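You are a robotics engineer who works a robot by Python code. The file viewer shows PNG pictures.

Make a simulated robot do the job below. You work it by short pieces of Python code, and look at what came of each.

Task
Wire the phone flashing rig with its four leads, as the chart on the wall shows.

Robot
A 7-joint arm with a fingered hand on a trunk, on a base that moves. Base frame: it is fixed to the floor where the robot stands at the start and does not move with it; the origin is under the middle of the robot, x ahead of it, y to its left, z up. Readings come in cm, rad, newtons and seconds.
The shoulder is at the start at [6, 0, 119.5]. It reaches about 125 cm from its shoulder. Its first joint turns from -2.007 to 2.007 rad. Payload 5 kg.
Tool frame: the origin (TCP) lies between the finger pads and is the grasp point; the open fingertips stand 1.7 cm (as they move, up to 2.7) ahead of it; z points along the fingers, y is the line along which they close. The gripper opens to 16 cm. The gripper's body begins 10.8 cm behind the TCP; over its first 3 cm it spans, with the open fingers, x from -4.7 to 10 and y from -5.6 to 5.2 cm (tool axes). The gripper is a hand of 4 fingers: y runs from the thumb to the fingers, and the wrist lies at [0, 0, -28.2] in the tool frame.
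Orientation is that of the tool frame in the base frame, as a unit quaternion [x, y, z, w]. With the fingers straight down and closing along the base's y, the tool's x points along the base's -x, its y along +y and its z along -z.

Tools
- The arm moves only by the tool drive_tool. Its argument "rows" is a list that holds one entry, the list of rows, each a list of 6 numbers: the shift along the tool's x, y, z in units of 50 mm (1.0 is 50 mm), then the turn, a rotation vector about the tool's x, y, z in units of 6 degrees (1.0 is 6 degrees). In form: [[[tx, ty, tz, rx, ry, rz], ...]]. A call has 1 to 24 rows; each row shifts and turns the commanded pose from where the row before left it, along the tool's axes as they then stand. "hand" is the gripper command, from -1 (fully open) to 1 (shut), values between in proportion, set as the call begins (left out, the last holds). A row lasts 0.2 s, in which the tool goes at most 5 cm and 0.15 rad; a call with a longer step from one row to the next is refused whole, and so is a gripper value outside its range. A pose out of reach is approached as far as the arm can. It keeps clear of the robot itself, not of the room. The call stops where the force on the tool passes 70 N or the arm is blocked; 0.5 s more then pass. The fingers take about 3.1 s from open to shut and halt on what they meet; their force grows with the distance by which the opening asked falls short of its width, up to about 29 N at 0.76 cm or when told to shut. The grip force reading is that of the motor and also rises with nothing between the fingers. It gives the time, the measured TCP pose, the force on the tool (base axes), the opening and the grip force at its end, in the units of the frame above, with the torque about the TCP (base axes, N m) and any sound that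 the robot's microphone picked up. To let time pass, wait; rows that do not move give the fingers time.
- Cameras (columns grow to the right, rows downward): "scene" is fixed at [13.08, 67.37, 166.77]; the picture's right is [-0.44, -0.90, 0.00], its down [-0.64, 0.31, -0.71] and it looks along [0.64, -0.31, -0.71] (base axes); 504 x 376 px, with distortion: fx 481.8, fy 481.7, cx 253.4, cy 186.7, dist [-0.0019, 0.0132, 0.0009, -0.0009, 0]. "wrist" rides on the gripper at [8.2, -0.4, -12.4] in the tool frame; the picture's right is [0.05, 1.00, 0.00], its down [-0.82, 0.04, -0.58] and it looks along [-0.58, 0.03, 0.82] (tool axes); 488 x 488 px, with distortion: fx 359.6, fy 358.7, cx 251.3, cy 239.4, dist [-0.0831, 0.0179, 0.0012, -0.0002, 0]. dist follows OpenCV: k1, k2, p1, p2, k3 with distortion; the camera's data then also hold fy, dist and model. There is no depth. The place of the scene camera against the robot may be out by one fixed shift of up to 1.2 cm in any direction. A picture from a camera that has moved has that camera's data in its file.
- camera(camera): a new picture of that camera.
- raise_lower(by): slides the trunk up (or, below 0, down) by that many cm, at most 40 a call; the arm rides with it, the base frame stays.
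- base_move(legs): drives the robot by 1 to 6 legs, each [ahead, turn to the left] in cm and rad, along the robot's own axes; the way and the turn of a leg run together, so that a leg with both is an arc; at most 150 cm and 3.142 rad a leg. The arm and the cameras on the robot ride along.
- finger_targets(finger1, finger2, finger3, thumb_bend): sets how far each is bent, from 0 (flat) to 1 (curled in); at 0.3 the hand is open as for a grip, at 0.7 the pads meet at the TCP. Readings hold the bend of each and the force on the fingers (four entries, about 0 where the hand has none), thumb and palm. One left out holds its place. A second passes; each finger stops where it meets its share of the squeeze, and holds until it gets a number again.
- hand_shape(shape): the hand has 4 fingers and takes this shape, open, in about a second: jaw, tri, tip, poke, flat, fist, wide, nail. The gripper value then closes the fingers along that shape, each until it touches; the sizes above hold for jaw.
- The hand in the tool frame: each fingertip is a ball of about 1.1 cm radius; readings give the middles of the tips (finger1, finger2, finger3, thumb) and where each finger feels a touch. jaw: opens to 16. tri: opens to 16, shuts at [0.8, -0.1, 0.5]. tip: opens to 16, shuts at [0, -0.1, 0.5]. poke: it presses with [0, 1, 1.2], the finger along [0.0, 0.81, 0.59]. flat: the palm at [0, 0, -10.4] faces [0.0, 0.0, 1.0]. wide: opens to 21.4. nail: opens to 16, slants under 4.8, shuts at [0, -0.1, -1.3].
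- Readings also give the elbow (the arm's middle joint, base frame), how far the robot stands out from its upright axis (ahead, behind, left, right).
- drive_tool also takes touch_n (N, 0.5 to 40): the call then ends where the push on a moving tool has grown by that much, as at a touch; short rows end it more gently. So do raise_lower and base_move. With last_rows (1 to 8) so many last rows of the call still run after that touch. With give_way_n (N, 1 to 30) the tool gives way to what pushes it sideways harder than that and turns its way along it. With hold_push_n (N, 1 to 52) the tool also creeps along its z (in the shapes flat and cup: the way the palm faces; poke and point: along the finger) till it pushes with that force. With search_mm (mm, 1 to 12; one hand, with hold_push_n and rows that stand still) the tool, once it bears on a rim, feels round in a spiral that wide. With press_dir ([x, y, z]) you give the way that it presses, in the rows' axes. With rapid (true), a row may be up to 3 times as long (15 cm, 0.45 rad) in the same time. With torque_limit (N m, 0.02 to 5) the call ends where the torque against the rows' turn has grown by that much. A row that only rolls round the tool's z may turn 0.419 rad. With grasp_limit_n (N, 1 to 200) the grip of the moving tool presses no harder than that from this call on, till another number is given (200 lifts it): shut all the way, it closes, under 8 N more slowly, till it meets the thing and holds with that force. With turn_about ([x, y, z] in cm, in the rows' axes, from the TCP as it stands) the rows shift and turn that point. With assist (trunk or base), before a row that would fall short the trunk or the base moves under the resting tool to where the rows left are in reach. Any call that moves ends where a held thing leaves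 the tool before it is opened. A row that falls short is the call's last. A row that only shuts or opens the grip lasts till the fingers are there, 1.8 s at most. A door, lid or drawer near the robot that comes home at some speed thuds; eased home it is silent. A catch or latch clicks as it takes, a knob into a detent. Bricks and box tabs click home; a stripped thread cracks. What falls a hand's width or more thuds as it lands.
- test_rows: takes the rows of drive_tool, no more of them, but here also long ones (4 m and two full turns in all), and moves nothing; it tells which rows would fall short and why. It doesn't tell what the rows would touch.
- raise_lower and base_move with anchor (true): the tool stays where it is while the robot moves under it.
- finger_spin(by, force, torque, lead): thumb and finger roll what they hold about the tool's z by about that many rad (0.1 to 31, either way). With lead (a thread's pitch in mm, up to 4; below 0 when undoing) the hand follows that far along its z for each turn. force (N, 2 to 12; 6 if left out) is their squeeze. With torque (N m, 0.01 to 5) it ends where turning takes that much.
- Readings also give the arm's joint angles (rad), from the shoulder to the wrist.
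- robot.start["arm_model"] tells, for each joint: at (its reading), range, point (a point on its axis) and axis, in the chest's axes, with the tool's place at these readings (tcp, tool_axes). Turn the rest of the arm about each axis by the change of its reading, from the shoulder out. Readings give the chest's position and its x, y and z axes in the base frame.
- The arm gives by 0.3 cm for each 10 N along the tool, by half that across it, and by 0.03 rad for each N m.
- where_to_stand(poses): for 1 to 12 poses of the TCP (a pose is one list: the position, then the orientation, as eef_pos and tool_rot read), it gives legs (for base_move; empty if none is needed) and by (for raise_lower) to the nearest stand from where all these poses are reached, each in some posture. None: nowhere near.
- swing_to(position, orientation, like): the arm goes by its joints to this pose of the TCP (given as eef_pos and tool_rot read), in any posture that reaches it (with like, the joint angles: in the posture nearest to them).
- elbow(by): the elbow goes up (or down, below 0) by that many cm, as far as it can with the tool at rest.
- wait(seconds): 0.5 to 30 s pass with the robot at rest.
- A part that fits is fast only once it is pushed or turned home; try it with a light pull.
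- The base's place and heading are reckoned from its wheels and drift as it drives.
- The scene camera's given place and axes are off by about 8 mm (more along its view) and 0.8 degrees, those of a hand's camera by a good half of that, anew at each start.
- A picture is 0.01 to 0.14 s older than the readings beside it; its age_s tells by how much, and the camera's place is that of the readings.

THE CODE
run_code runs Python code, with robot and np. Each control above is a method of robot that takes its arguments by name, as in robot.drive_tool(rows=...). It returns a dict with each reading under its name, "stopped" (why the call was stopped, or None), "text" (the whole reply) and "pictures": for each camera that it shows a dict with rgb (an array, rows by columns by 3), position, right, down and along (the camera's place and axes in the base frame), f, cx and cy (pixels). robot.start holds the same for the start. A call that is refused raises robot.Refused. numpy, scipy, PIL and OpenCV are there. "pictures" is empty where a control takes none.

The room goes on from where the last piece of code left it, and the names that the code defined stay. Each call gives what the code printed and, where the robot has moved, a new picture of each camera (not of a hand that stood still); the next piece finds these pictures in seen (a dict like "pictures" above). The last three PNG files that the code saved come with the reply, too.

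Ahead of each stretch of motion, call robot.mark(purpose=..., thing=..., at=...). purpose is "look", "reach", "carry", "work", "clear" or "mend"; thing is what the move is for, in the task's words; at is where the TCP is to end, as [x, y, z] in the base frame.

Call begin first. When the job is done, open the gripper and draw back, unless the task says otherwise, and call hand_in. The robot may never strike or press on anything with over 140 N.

Request:
begin()

```text
The code runs in /workdir/runs/start0.
t: 0.0
eef_pos: [60.92, -18.77, 105.78]
tool_rot: [-0.001, 1.0, 0.001, 0.0]
contact_force: [-0.3, 0.9, 0.5]
torque: [0.02, 0.01, 0.0]
grip_width: 15.99
finger_force: 0.2
shape: jaw
bend: [0.3, 0.3, 0.3, 0.3]
finger forces: [0.0, 0.0, 0.0, 0.1, 0.0, 0.1]
fingertips: [[2.94, 8.98, 0.66], [0.02, 8.96, 0.7], [-2.97, 9.02, 0.66], [-0.03, -9.24, 0.42]]
joint angles: [0.6, 0.405, 0.326, 1.981, -0.18, 0.782, -1.742]
elbow: [26.13, -12.03, 163.72]
trunk travel left (down, up): [-55.0, 44.0]
robot x, y, heading: [0.11, 0.14, 0.001]
stands out: [67.1, 31.0, 35.0, 35.0]
chest position: [-0.02, -0.04, 119.44]
chest axes: [[1.0, 0.0, -0.0001], [0.0, 1.0, 0.0], [0.0001, 0.0, 1.0]]
at 0 s; pictures: scene, wrist
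```

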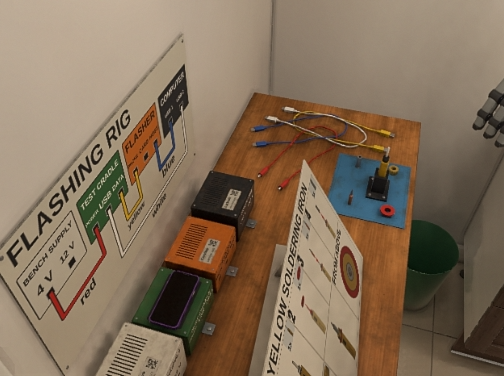

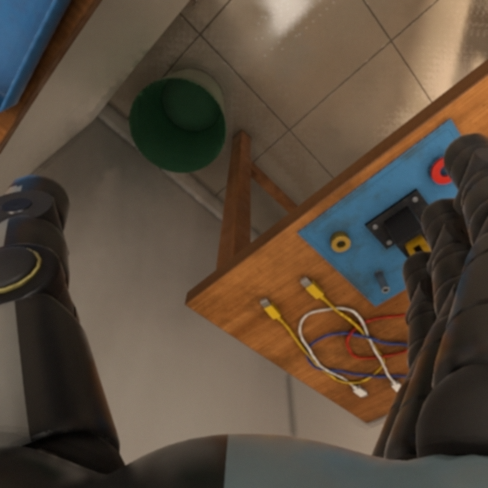

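```python
import numpy as np, cv2
from PIL import Image
print(robot.start.keys())
for k,v in robot.start.items():
    if k not in('pictures','text'): print(k, v)
for n,p in robot.start['pictures'].items():
    print(n,{k:v for k,v in p.items() if k!='rgb'})
def sv(a,name,box=None,s=3):
    im=Image.fromarray(a)
    if box: im=im.crop(box)
    im=im.resize((im.width*s,im.height*s),Image.LANCZOS); im.save(name)
S=robot.start['pictures']
sv(S['scene']['rgb'],'a.png',s=3)
sv(S['scene']['rgb'],'b.png',(0,20,210,376),4)
sv(S['wrist']['rgb'],'c.png',s=2)
```

```text
dict_keys(['stopped', 'text', 't', 'eef_pos', 'tool_rot', 'contact_force', 'torque', 'grip_width', 'finger_force', 'shape', 'bend', 'finger forces', 'fingertips', 'joint angles', 'elbow', 'trunk travel left (down, up)', 'robot x, y, heading', 'stands out', 'chest position', 'chest axes', 'pictures', 'arm_model'])
stopped None
t 0.0
eef_pos [60.92, -18.77, 105.78]
tool_rot [-0.001, 1.0, 0.001, 0.0]
contact_force [-0.3, 0.9, 0.5]
torque [0.02, 0.01, 0.0]
grip_width 15.99
finger_force 0.2
shape jaw
bend [0.3, 0.3, 0.3, 0.3]
finger forces [0.0, 0.0, 0.0, 0.1, 0.0, 0.1]
fingertips [[2.94, 8.98, 0.66], [0.02, 8.96, 0.7], [-2.97, 9.02, 0.66], [-0.03, -9.24, 0.42]]
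joint angles [0.6, 0.405, 0.326, 1.981, -0.18, 0.782, -1.742]
elbow [26.13, -12.03, 163.72]
trunk travel left (down, up) [-55.0, 44.0]
robot x, y, heading [0.11, 0.14, 0.001]
stands out [67.1, 31.0, 35.0, 35.0]
chest position [-0.02, -0.04, 119.44]
chest axes [[1.0, 0.0, -0.0001], [0.0, 1.0, 0.0], [0.0001, 0.0, 1.0]]
arm_model {'at': [0.59987, 0.40544, 0.32673, 1.98182, -0.17907, 0.78138, -1.74114], 'range': [[-1.95477, 1.95477], [-0.31416, 2.70526], [-2.56563, 2.56563], [0.03491, 2.56563], [-2.86234, 2.86234], [-2.00713, 2.00713], [-3.00197, 3.00197]], 'point': [[5.99, 0.0, -9.99], [5.99, 0.0, 0.01], [10.87, -3.33, 13.77], [26.13, -12.09, 44.27], [39.21, -15.12, 36.8], [60.98, -18.83, 14.56], [60.98, -18.83, 7.56]], 'axis': [[0.0001, 0.0, -1.0], [0.5645, 0.8254, 0.0], [0.3256, -0.2227, 0.9189], [0.2913, 0.9482, 0.1266], [0.6946, -0.1186, -0.7096], [0.1695, 0.9855, 0.0011], [0.0007, 0.001, -1.0]], 'slides': [False, False, False, False, False, False, False], 'tcp': [61.0, -18.8, -13.61], 'tool_axes': [[-1.0, 0.0, -0.0007], [0.0, 1.0, 0.001], [0.0007, 0.001, -1.0]]}
scene {'position': array([ 13.08,  67.37, 166.77]), 'right': array([-0.4359, -0.9   ,  0.    ]), 'down': array([-0.6375,  0.3087, -0.7059]), 'along': array([ 0.6353, -0.3077, -0.7083]), 'f': 481.8, 'cx': 253.4, 'cy': 186.7, 'fy': 481.7, 'dist': array([-0.0019,  0.0132,  0.0009, -0.0009,  0.    ]), 'model': 'radial', 'age_s': 0.092}
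wrist {'position': array([ 52.88, -19.21, 118.19]), 'right': array([-5.130e-02,  9.987e-01, -1.000e-04]), 'down': array([0.8157, 0.0419, 0.577 ]), 'along': array([ 0.5762,  0.0295, -0.8168]), 'f': 359.6, 'cx': 251.3, 'cy': 239.4, 'fy': 358.7, 'dist': array([-0.0831,  0.0179,  0.0012, -0.0002,  0.    ]), 'model': 'radial', 'age_s': 0.054}
at 0 s; pictures: a.png, b.png, c.png
```

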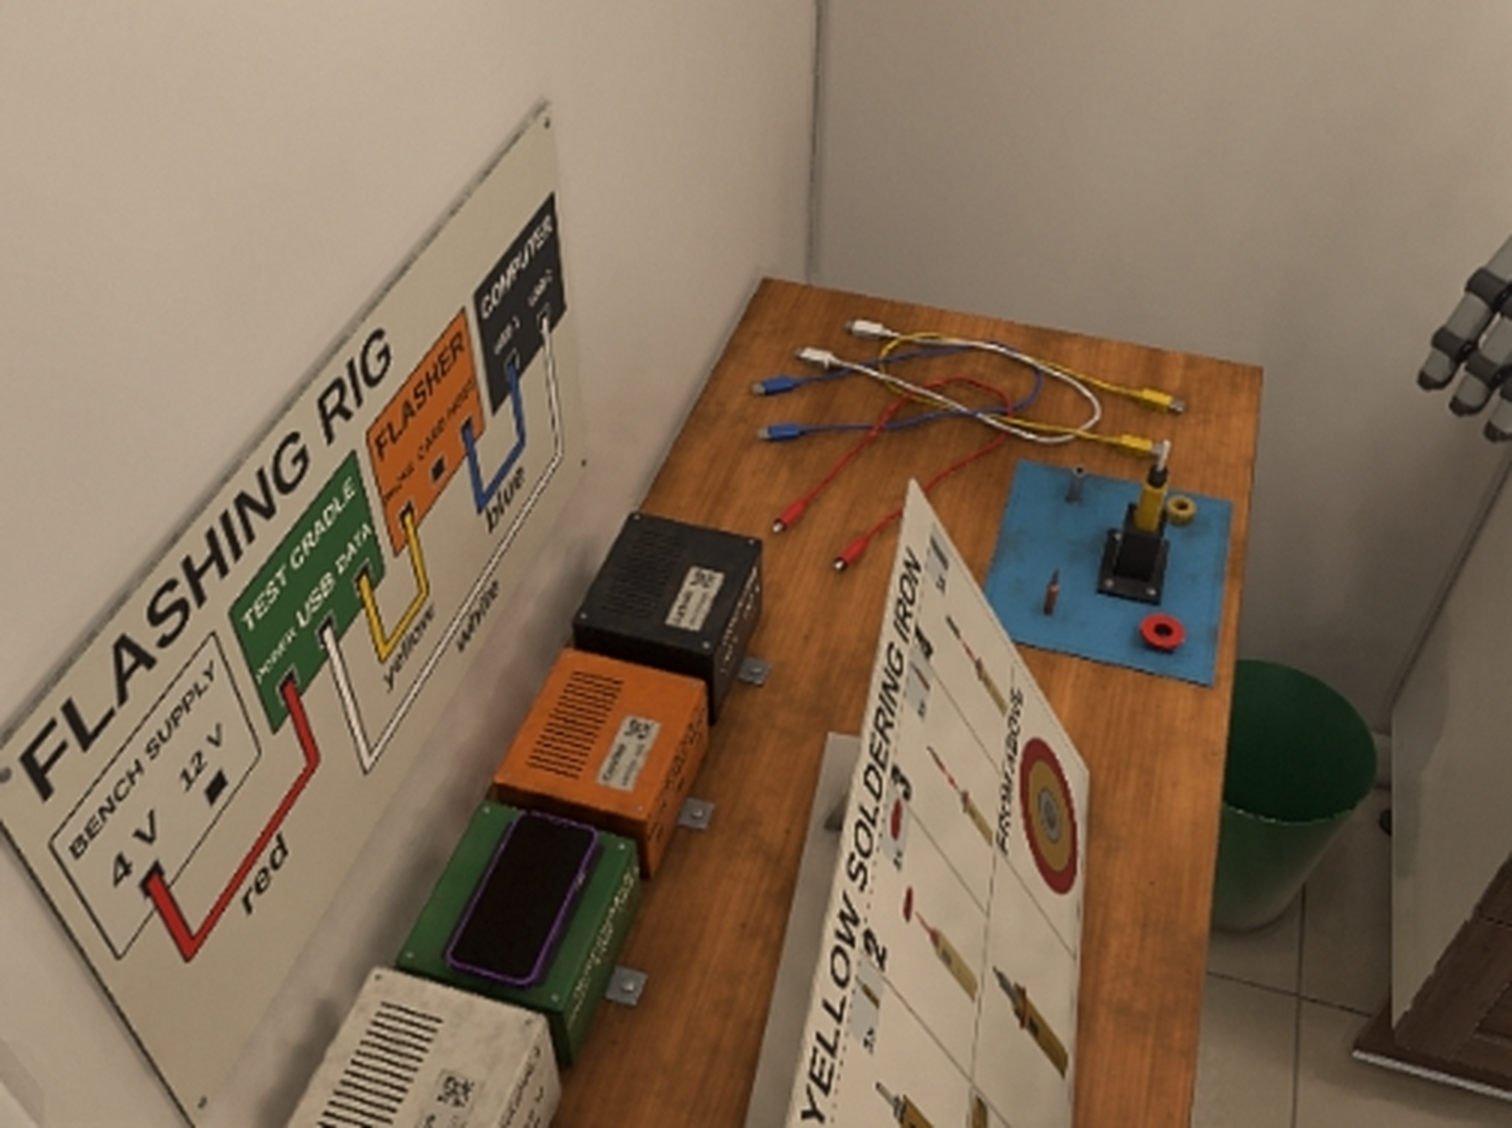

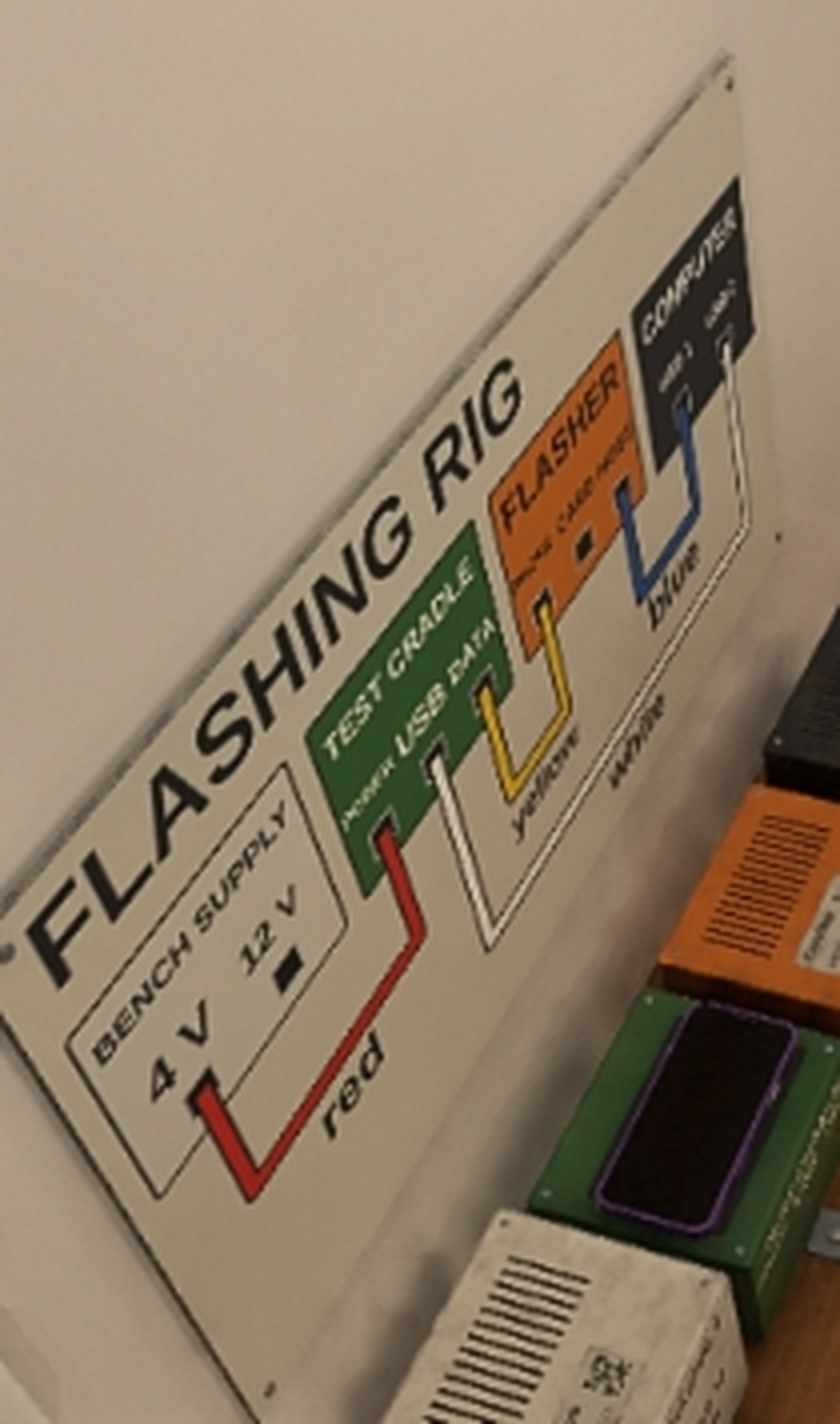

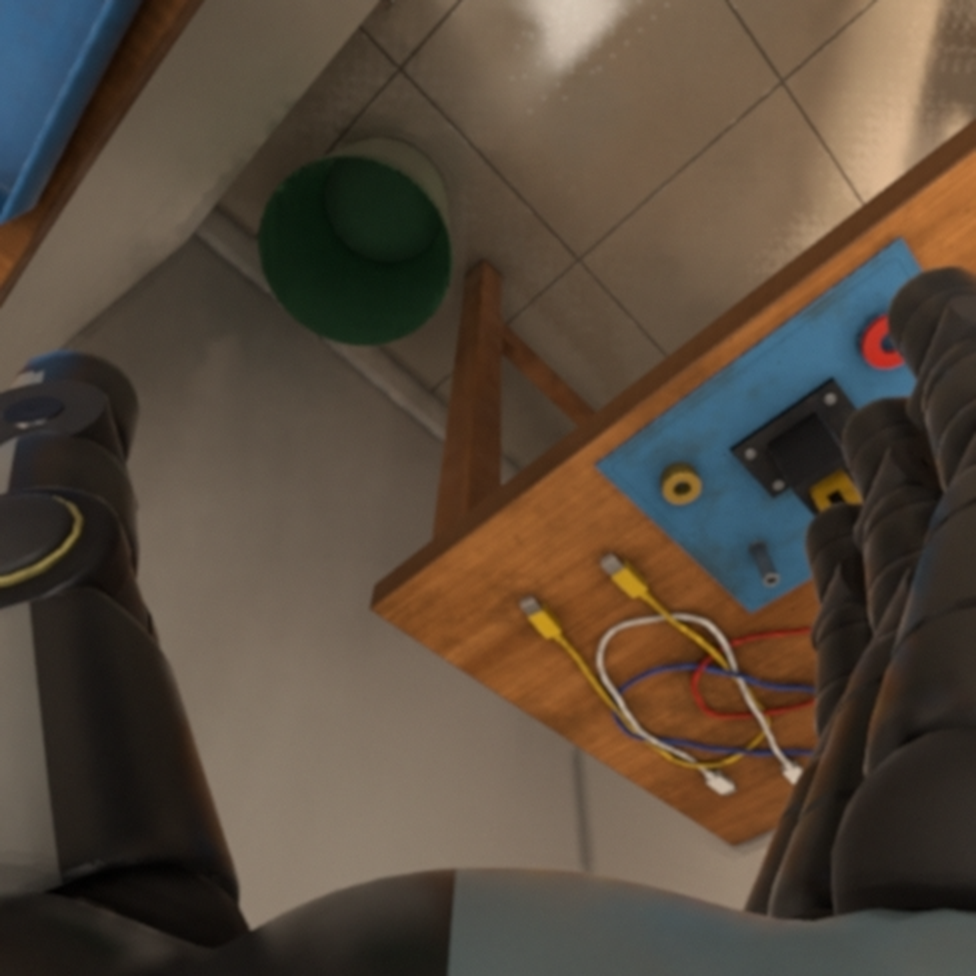

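```python
from scipy.spatial.transform import Rotation as Rot
np.set_printoptions(precision=2,suppress=True,linewidth=160)
def Kof(p): return np.array([[p['f'],0,p['cx']],[0,p.get('fy',p['f']),p['cy']],[0,0,1.]])
def ray(p,u,v):
    x=cv2.undistortPoints(np.array([[[u,v]]],float),Kof(p),np.array(p['dist'],float))[0,0]
    d=x[0]*p['right']+x[1]*p['down']+p['along']; return np.array(p['position'],float),d/np.linalg.norm(d)
def proj(p,X):
    X=np.atleast_2d(np.array(X,float))-p['position']
    Xc=np.stack([X@p['right'],X@p['down'],X@p['along']],1)
    return cv2.projectPoints(Xc,np.zeros(3),np.zeros(3),Kof(p),np.array(p['dist'],float))[0][:,0]
def tri(*obs):
    A=np.zeros((3,3));b=np.zeros(3);rs=[]
    for p,u,v in obs:
        o,d=ray(p,u,v);M=np.eye(3)-np.outer(d,d);A+=M;b+=M@o;rs.append((o,M))
    X=np.linalg.solve(A,b);return X,[round(float(np.linalg.norm(M@(X-o))),2) for o,M in rs]
def onz(p,u,v,z):
    o,d=ray(p,u,v);return o+d*(z-o[2])/d[2]
sc,wr=S['scene'],S['wrist']
def c(u,s): return (u+.5)/s-.5
prs={'corner near':((1263,368),(372,605)),'corner far':((765,279),(735,845)),'mat1':((1232,500),(597,465)),'mat2':((1018,461),(752,612)),'mat3':((1213,686),(902,239)),'yel1':((1160,400),(543,621)),'yel2':((1136,444),(628,580)),'wh1':((868,328),(719,783)),'ynut':((1181,506),(682,487))}
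for k,(a,b) in prs.items():
    print(k,*tri((sc,c(a[0],3),c(a[1],3)),(wr,c(b[0],2),c(b[1],2))))
```

```text
corner near [ 94.27 -27.46  78.38] [0.56, 0.56]
corner far [129.69  10.43  78.59] [0.41, 0.41]
mat1 [ 79.51 -11.63  79.27] [0.53, 0.53]
mat2 [92.82  2.39 78.89] [0.37, 0.37]
mat3 [63.22  3.42 79.31] [0.29, 0.29]
yel1 [ 93.67 -14.08  79.69] [0.36, 0.36]
yel2 [89.28 -8.15 79.63] [0.47, 0.47]
wh1 [116.39   5.23  79.22] [0.44, 0.44]
ynut [80.06 -6.07 80.44] [0.44, 0.44]
at 0 s; pictures: none, as the robot has not moved
```

```python
zt=78.8
P=lambda u,v,z=zt: onz(sc,c(u,3),c(v,3),z)
A=P(1263,368);B=P(1190,1125);C=P(765,279);D=P(640,508)
print(A,B,C,D)
for d in (B-A,D-C,C-A): print(np.degrees(np.arctan2(d[1],d[0])),np.linalg.norm(d))
def ortho(p,org,ex,ey,xr,yr,s):
    xs=np.arange(xr[0],xr[1],1/s);ys=np.arange(yr[1],yr[0],-1/s)
    X,Y=np.meshgrid(xs,ys);W=org+X[...,None]*ex+Y[...,None]*ey
    uv=proj(p,W.reshape(-1,3)).reshape(*X.shape,2).astype(np.float32)
    im=cv2.remap(p['rgb'],uv[...,0],uv[...,1],cv2.INTER_CUBIC)
    return im
def grid(im,xr,yr,s,st=10):
    im=im.copy()
    for x in np.arange(np.ceil(xr[0]/st)*st,xr[1],st):
        u=int((x-xr[0])*s);cv2.line(im,(u,0),(u,12),(255,255,255),1);cv2.putText(im,'%g'%x,(u+2,24),0,.45,(255,255,0),1)
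        for y in np.arange(np.ceil(yr[0]/st)*st,yr[1],st):
            v=int((yr[1]-y)*s);cv2.drawMarker(im,(u,v),(0,255,255),0,6,1)
    for y in np.arange(np.ceil(yr[0]/st)*st,yr[1],st):
        v=int((yr[1]-y)*s);cv2.putText(im,'%g'%y,(2,v+4),0,.45,(255,255,0),1)
    return im
e=(A-B);e[2]=0;e/=np.linalg.norm(e);n=np.array([-e[1],e[0],0])
print(e,n)
xr,yr=(-130,10),(-15,70)
Image.fromarray(grid(ortho(sc,A,e,n,xr,yr,10),xr,yr,10)).save('a.png')
for q in ([0,0,0],sc['position'],robot.start['eef_pos']):
    q=np.array(q)-A;print(q@e,q@n)
```

```text
[ 94.65 -27.49  78.8 ] [36.11 26.72 78.8 ] [130.08  10.25  78.8 ] [102.72  35.97  78.8 ]
137.1984895156004 79.78354550196394
136.77673904729826 37.55392685430012
46.80165038693776 51.764499700001004
[ 0.73 -0.68  0.  ] [0.68 0.73 0.  ]
-88.11994880227161 -44.14001558863413
-124.29826027569919 14.177503896780017
-30.6687403253747 -16.519046298181458
at 0 s; pictures: a.png
```

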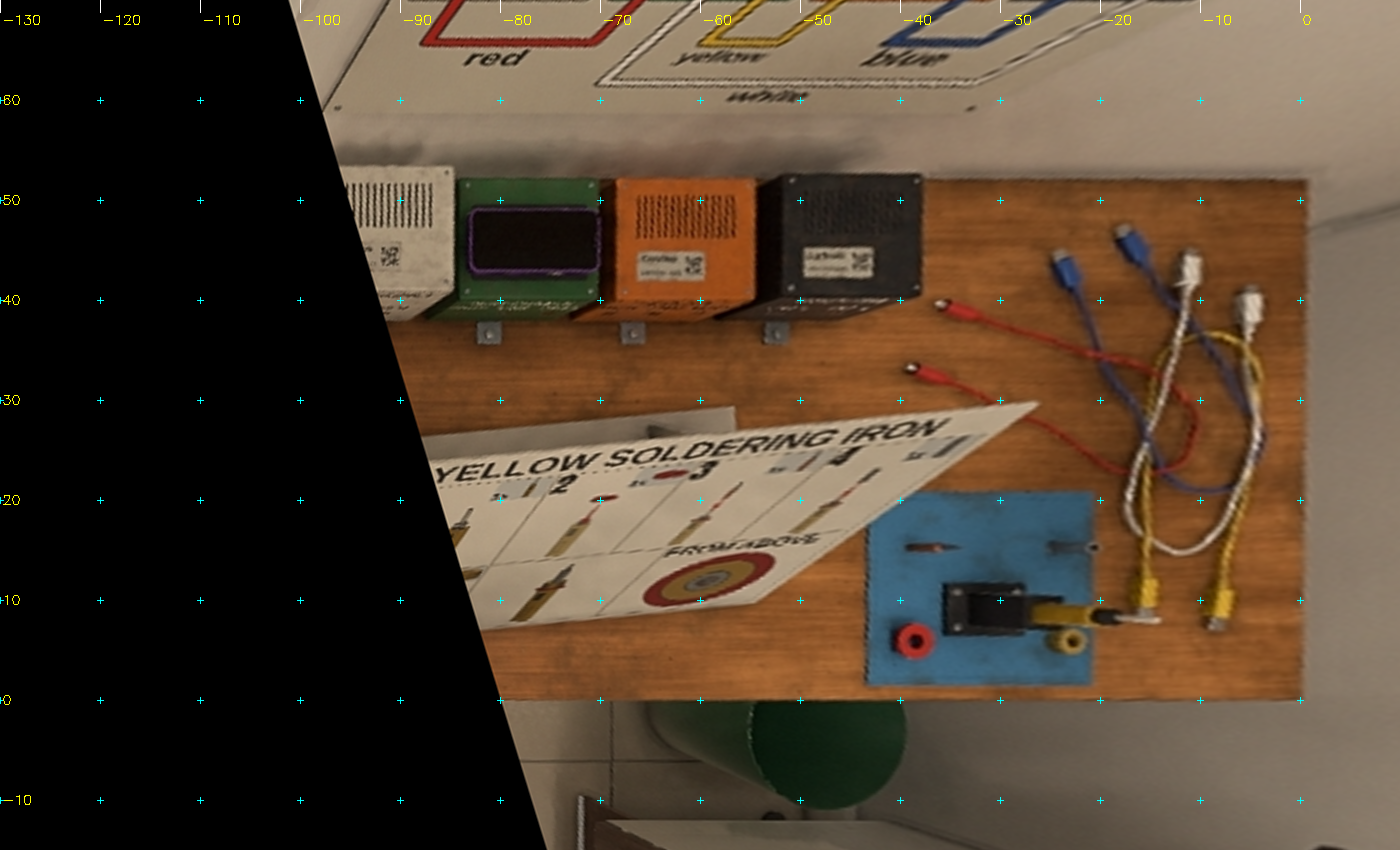

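```python
A0=A.copy();A0[2]=0
xr,yr=(-130,30),(-110,40)
i1=grid(ortho(sc,A0,e,n,xr,yr,5),xr,yr,5,20);i2=grid(ortho(wr,A0,e,n,xr,yr,5),xr,yr,5,20)
Image.fromarray(np.hstack([i1,i2])).save('a.png')
xr,yr=(-50,10),(-10,60)
i1=grid(ortho(sc,A+[0,0,.3],e,n,xr,yr,14),xr,yr,14);i2=grid(ortho(wr,A+[0,0,.3],e,n,xr,yr,14),xr,yr,14)
Image.fromarray(np.hstack([i1,i2])).save('b.png')
xr,yr=(-130,30),(-110,40)
i1=grid(ortho(sc,A,e,n,xr,yr,5),xr,yr,5,20);i2=grid(ortho(wr,A,e,n,xr,yr,5),xr,yr,5,20)
Image.fromarray(np.hstack([i1,i2])).save('c.png')
```

```text
at 0 s; pictures: a.png, b.png, c.png
```

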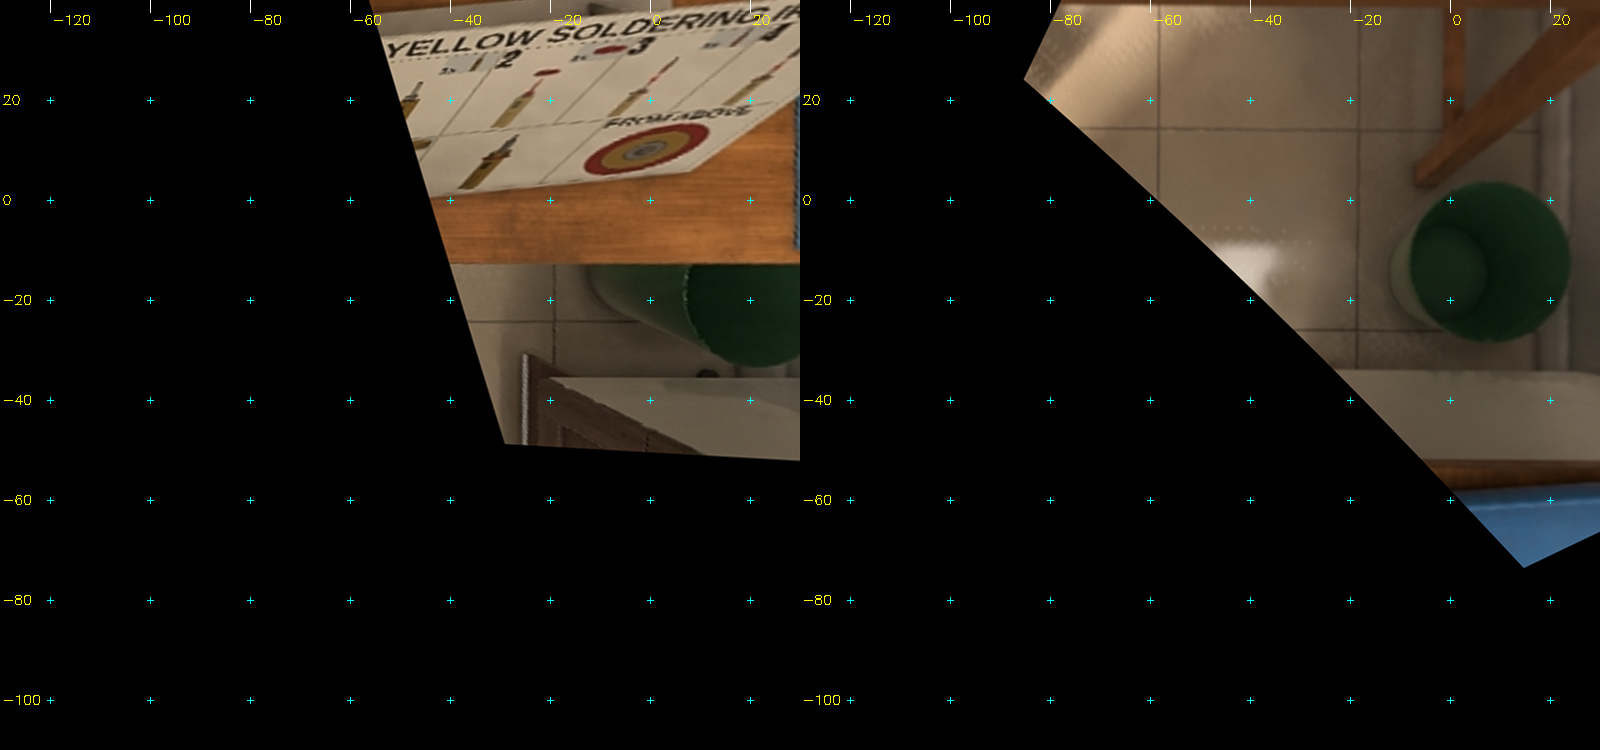

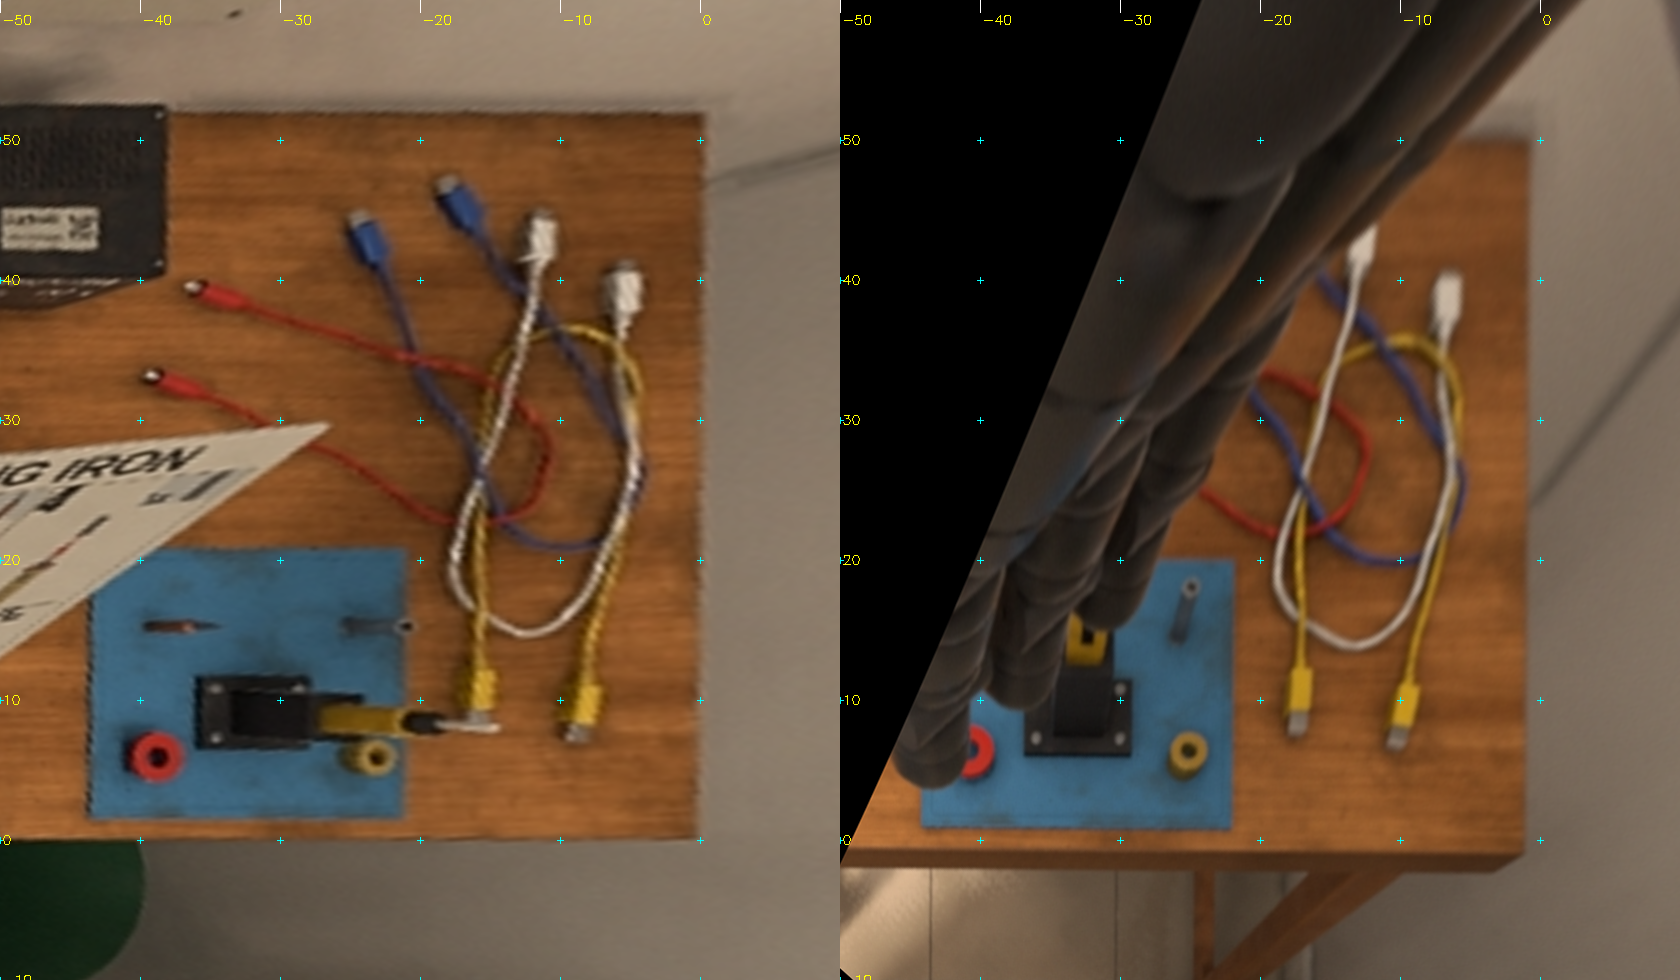

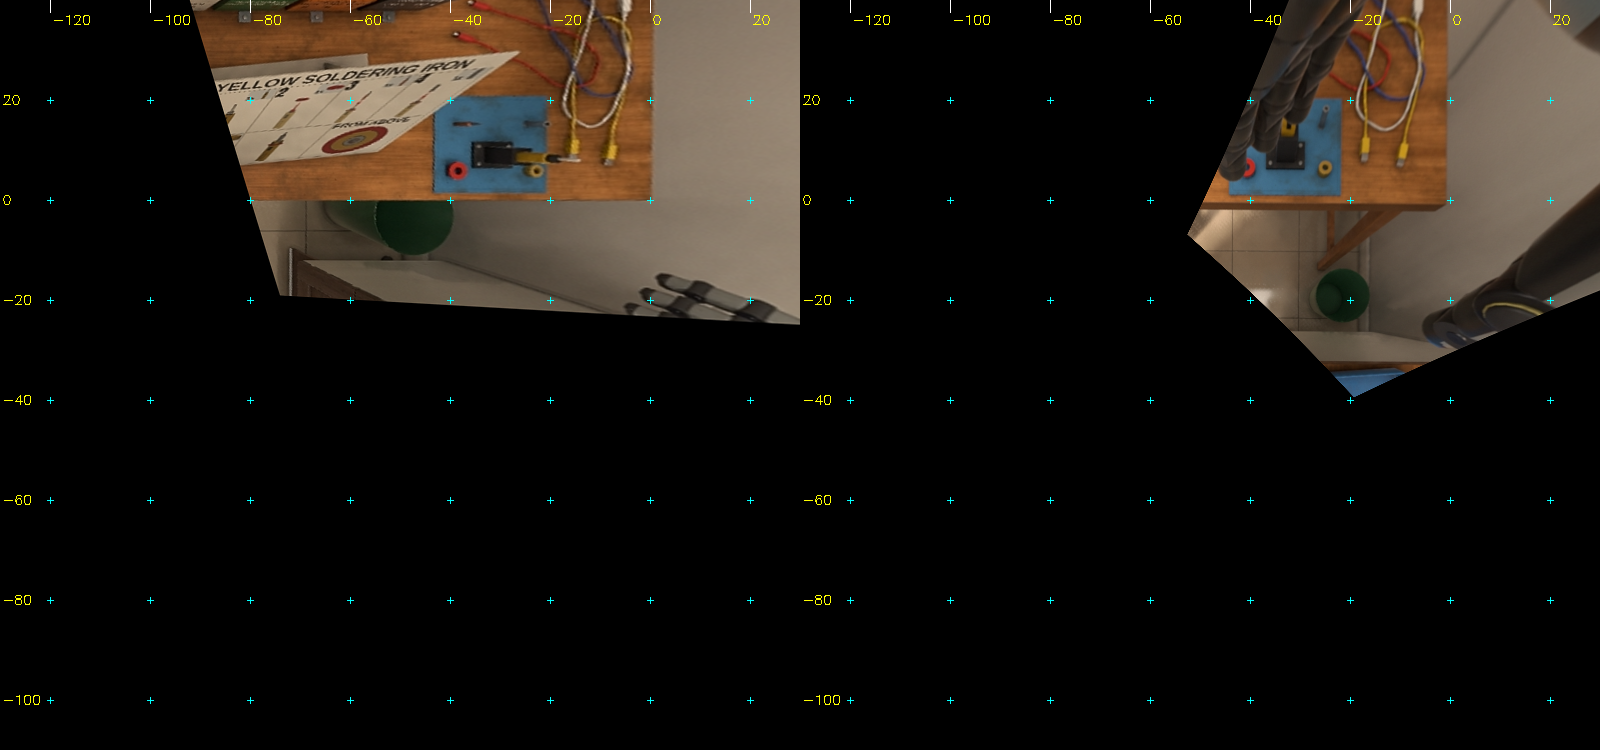

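```python
UP=np.array([0,0,1.])
ORG=A.copy()
Bm=np.stack([e,n,UP],1)   # bench -> base
def W(b): return ORG+Bm@np.array(b,float)
def Bn(w): return (np.array(w,float)-ORG)@Bm
def Rtool(yaw=90,tilt=0,roll=0):
    # yaw: heading of the plug (deg from e); tilt: hand leans back from plug tip; roll about plug axis
    a=np.radians(yaw);d=np.array([np.cos(a),np.sin(a),0]);x=-d;z=-UP;y=np.cross(z,x)
    R=np.stack([x,y,z],1)
    R=Rot.from_rotvec(d*np.radians(roll)).as_matrix()@R@Rot.from_rotvec([0,-np.radians(tilt),0]).as_matrix()
    return Bm@R
print(Bm.T@Rtool(90,15))
def pose(b,R): return list(W(b))+list(Rot.from_matrix(R).as_quat())
ps=[pose((-101,35,3),Rtool(90,10)),pose((-48,35,3),Rtool(90,10)),pose((-6,38,1),Rtool(85,10)),pose((-17,45,1),Rtool(120,10)),pose((-9,10,1),Rtool(-100,10)),pose((-16,10,1),Rtool(-90,10)),pose((-35,39,1),Rtool(165,10))]
r=robot.where_to_stand(poses=[[float(x) for x in p] for p in ps]);print(r['text'])
```

```text
[[-0.   -1.    0.  ]
 [-0.97 -0.    0.26]
 [-0.26  0.   -0.97]]
legs: [[30.0, 0.0]]
by: 0.0
at 0 s; pictures: scene, wrist
```

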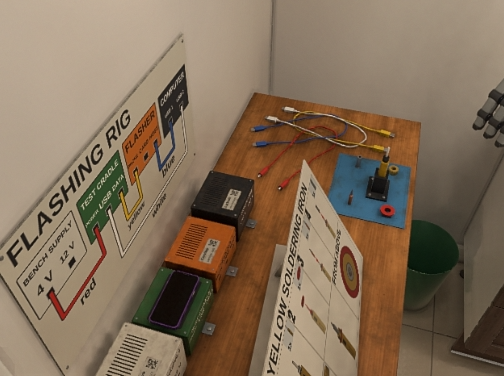

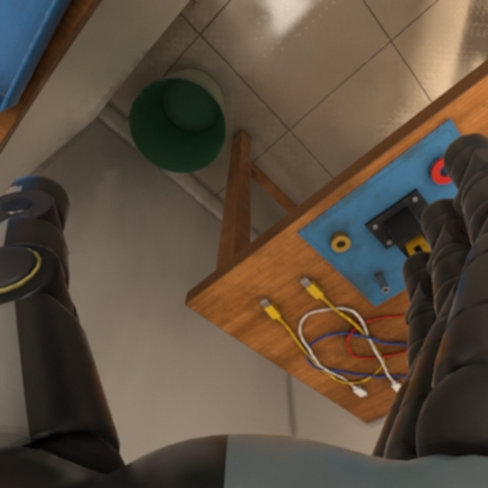

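```python
AM=robot.start['arm_model']
pts=np.array(AM['point']);axs=np.array(AM['axis']);axs/=np.linalg.norm(axs,axis=1)[:,None];q0=np.array(AM['at']);rng=np.array(AM['range'])
def fk(q):
    R=np.eye(3);t=np.zeros(3);J=[]
    for i in range(7):
        J.append(R@pts[i]+t)
        Ri=Rot.from_rotvec(axs[i]*(q[i]-q0[i])).as_matrix()
        t=t+R@(pts[i]-Ri@pts[i]);R=R@Ri
    return R@np.array(AM['tcp'])+t,R@np.array(AM['tool_axes']).T,np.array(J)
qq=q0.copy()
ds=[]
for a in np.linspace(.035,1,8):
    qq[3]=a;J=fk(qq)[2];ds.append((round(a,2),round(np.linalg.norm(J[5]-J[1]),1)))
print(ds)
for fwd in (0,15,18,20,22,25):
    sh=np.array([6+fwd,0,119.5])
    print(fwd,Bn([fwd,0,0])[:2],[round(float(np.linalg.norm(np.array(p[:3])-28.2*Rot.from_quat(p[3:]).as_matrix()[:,2]-sh)),1) for p in ps])
```

```text
[(np.float64(0.04), np.float64(96.1)), (np.float64(0.17), np.float64(96.4)), (np.float64(0.31), np.float64(96.2)), (np.float64(0.45), np.float64(95.5)), (np.float64(0.59), np.float64(94.4)), (np.float64(0.72), np.float64(92.9)), (np.float64(0.86), np.float64(90.8)), (np.float64(1.0), np.float64(88.4))]
0 [-88.12 -44.14] [72.9, 79.4, 107.1, 107.0, 94.2, 88.0, 95.1]
15 [-77.11 -33.95] [67.1, 65.6, 92.2, 92.3, 79.4, 73.2, 80.7]
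18 [-74.91 -31.91] [66.2, 62.9, 89.2, 89.3, 76.5, 70.3, 77.8]
20 [-73.45 -30.55] [65.7, 61.2, 87.3, 87.4, 74.5, 68.3, 75.9]
22 [-71.98 -29.19] [65.3, 59.4, 85.3, 85.4, 72.6, 66.4, 74.1]
25 [-69.78 -27.15] [64.8, 56.8, 82.3, 82.5, 69.7, 63.4, 71.2]
at 0 s; pictures: none, as the robot has not moved
```

```python
from scipy.spatial.transform import Slerp
from scipy.interpolate import PchipInterpolator
st={'r':robot.start}
def cur():
    r=st['r'];return Bn(r['eef_pos']),Rot.from_quat(r['tool_rot']).as_matrix()
def rep(r,full=False):
    st['r']=r
    p,R=cur();Rb=Bm.T@R
    print('t',r['t'],'stop',r['stopped'],'tcp',p,'z',Rb[:,2],'x',Rb[:,0],'F',np.array(r['contact_force'])@Bm,'w',r['grip_width'],'gf',r['finger_force'])
    for k in r:
        if 'sound' in k or 'heard' in k: print(k,r[k])
    if full: print(r['text'])
    return r
def mkrows(wps,step=4.5,ang=0.135,ease=True,start=None):
    p0,R0=start if start is not None else cur()
    Ps=[p0]+[np.array(w[0],float) for w in wps];Rs=[R0]
    for w in wps: Rs.append(Rs[-1] if w[1] is None else w[1])
    s=[0]
    for i in range(len(wps)):
        s.append(s[-1]+max(np.linalg.norm(Ps[i+1]-Ps[i])/step,Rot.from_matrix(Rs[i].T@Rs[i+1]).magnitude()/ang,1e-3))
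    s=np.array(s);f=PchipInterpolator(s,np.array(Ps)) if len(wps)>1 else (lambda u:Ps[0]+np.outer(u/s[-1],Ps[1]-Ps[0]))
    sl=Slerp(s,Rot.from_matrix(np.array(Rs)))
    u=np.linspace(0,s[-1],600);PP=f(u);RR=sl(u)
    cst=np.maximum(np.linalg.norm(np.diff(PP,axis=0),axis=1)/step,(RR[:-1].inv()*RR[1:]).magnitude()/ang)+1e-9
    cs=np.r_[0,np.cumsum(cst)];L=cs[-1]
    if ease and L>2:
        N=int(np.ceil(L+1));w=np.ones(N);w[0]=w[-1]=.5
    else: N=max(1,int(np.ceil(L-1e-6)));w=np.ones(N)
    uu=np.clip(np.interp(np.cumsum(w)/w.sum()*L,cs,u),0,s[-1]);PP=f(uu);RR=sl(uu).as_matrix()
    rows=[];p,R=p0,R0
    for pi,Ri in zip(PP,RR):
        rows.append([float(x) for x in np.r_[R.T@(Bm@(pi-p))/5,Rot.from_matrix(R.T@Ri).as_rotvec()/np.radians(6)]]);p,R=pi,Ri
    return rows
def go(wps,step=4.5,ang=0.135,ease=True,extra=0,**kw):
    rows=mkrows(wps,step,ang,ease)+[[0.]*6]*extra
    k=int(np.ceil(len(rows)/24));m=int(np.ceil(len(rows)/k))
    for i in range(0,len(rows),m):
        r=robot.drive_tool(rows=[rows[i:i+m]],**kw);rep(r)
        if r['stopped']: break
    return r
def test(wps,**k):
    rows=mkrows(wps,**k);print(len(rows));print(robot.test_rows(rows=[rows[:24]])['text'])
def mark(pu,th,b): robot.mark(purpose=pu,thing=th,at=[float(x) for x in W(b)])
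PIC={}
def snap(name,cam='wrist'):
    r=robot.camera(camera=cam);PIC[name]=r['pictures'][cam];PIC[name]['tcp']=cur();return PIC[name]
def show(p,name,box=None,s=2,flip=True,g=1):
    a=p['rgb']
    if g!=1: a=(255*(a/255.)**g).astype(np.uint8)
    if flip: a=a[::-1,::-1]
    sv(np.ascontiguousarray(a),name,box,s)
mark('look','flashing rig sockets',(-80,10,37))
r=rep(robot.base_move(legs=[[18,0.15]]),True)
if not r['stopped']:
    test([((-45,2,37),None),((-80,10,37),Rtool(90,0))])
```

```text
t 1.9 stop None tcp [-22.97   5.5   27.05] z [-0.  0. -1.] x [-0.62 -0.78 -0.  ] F [-0.01 -0.14 -0.3 ] w 15.99 gf 0.1
t: 1.9
eef_pos: [81.53, -7.84, 105.85]
tool_rot: [-0.077, 0.997, 0.001, 0.0]
contact_force: [-0.1, -0.1, -0.3]
torque: [0.01, 0.0, -0.04]
grip_width: 15.99
finger_force: 0.1
shape: jaw
bend: [0.3, 0.3, 0.3, 0.3]
finger forces: [0.0, 0.0, 0.0, 0.0, 0.1, 0.0]
fingertips: [[2.96, 9.03, 0.59], [0.03, 9.05, 0.55], [-2.99, 8.98, 0.6], [-0.03, -9.24, 0.42]]
joint angles: [0.6, 0.405, 0.326, 1.981, -0.18, 0.782, -1.742]
elbow: [45.8, -6.49, 163.94]
trunk travel left (down, up): [-55.0, 44.0]
robot x, y, heading: [18.41, 1.31, 0.157]
stands out: [67.0, 31.0, 35.0, 35.0]
chest position: [18.28, 1.28, 119.56]
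chest axes: [[0.9882, 0.1529, 0.0001], [-0.1529, 0.9882, 0.0001], [-0.0001, -0.0001, 1.0]]
15
every row is in reach
fingertips at the last pose, as now bent (base frame): [[34.0, 38.1, 115.2], [36.0, 40.3, 115.2], [38.1, 42.5, 115.2], [49.4, 27.9, 115.4]]
at 2 s; pictures: scene, wrist
```

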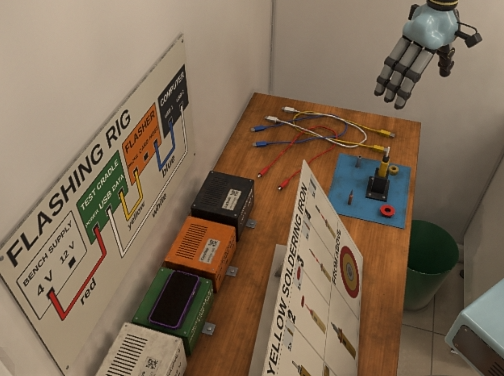

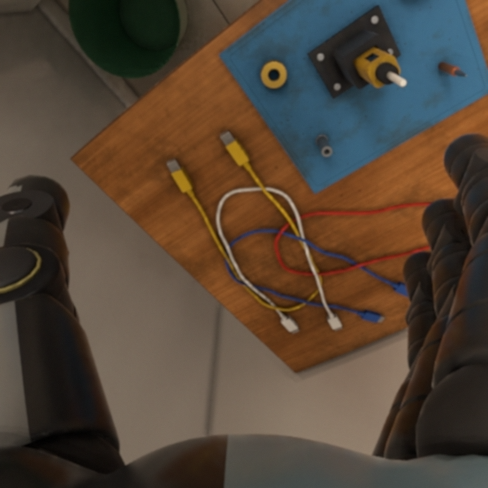

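```python
PIC['pile0']=seen['wrist'];PIC['s1']=seen['scene'];PIC['w0']=wr;PIC['s0']=sc
show(PIC['pile0'],'a.png',(150,110,420,380),5,flip=False)
sv(PIC['s1']['rgb'],'b.png',(350,0,504,130),6)
r=go([((-42,5,37),Rtool(64,0)),((-80,14,37),Rtool(90,0))])
snap('hi');show(PIC['hi'],'c.png')
```

```text
t 5.5 stop None tcp [-80.03  13.71  36.79] z [-0.  0. -1.] x [ 0. -1. -0.] F [-0.83  0.46 -0.4 ] w 15.99 gf 0.1
at 6 s; pictures: scene, wrist, a.png, b.png, c.png
```

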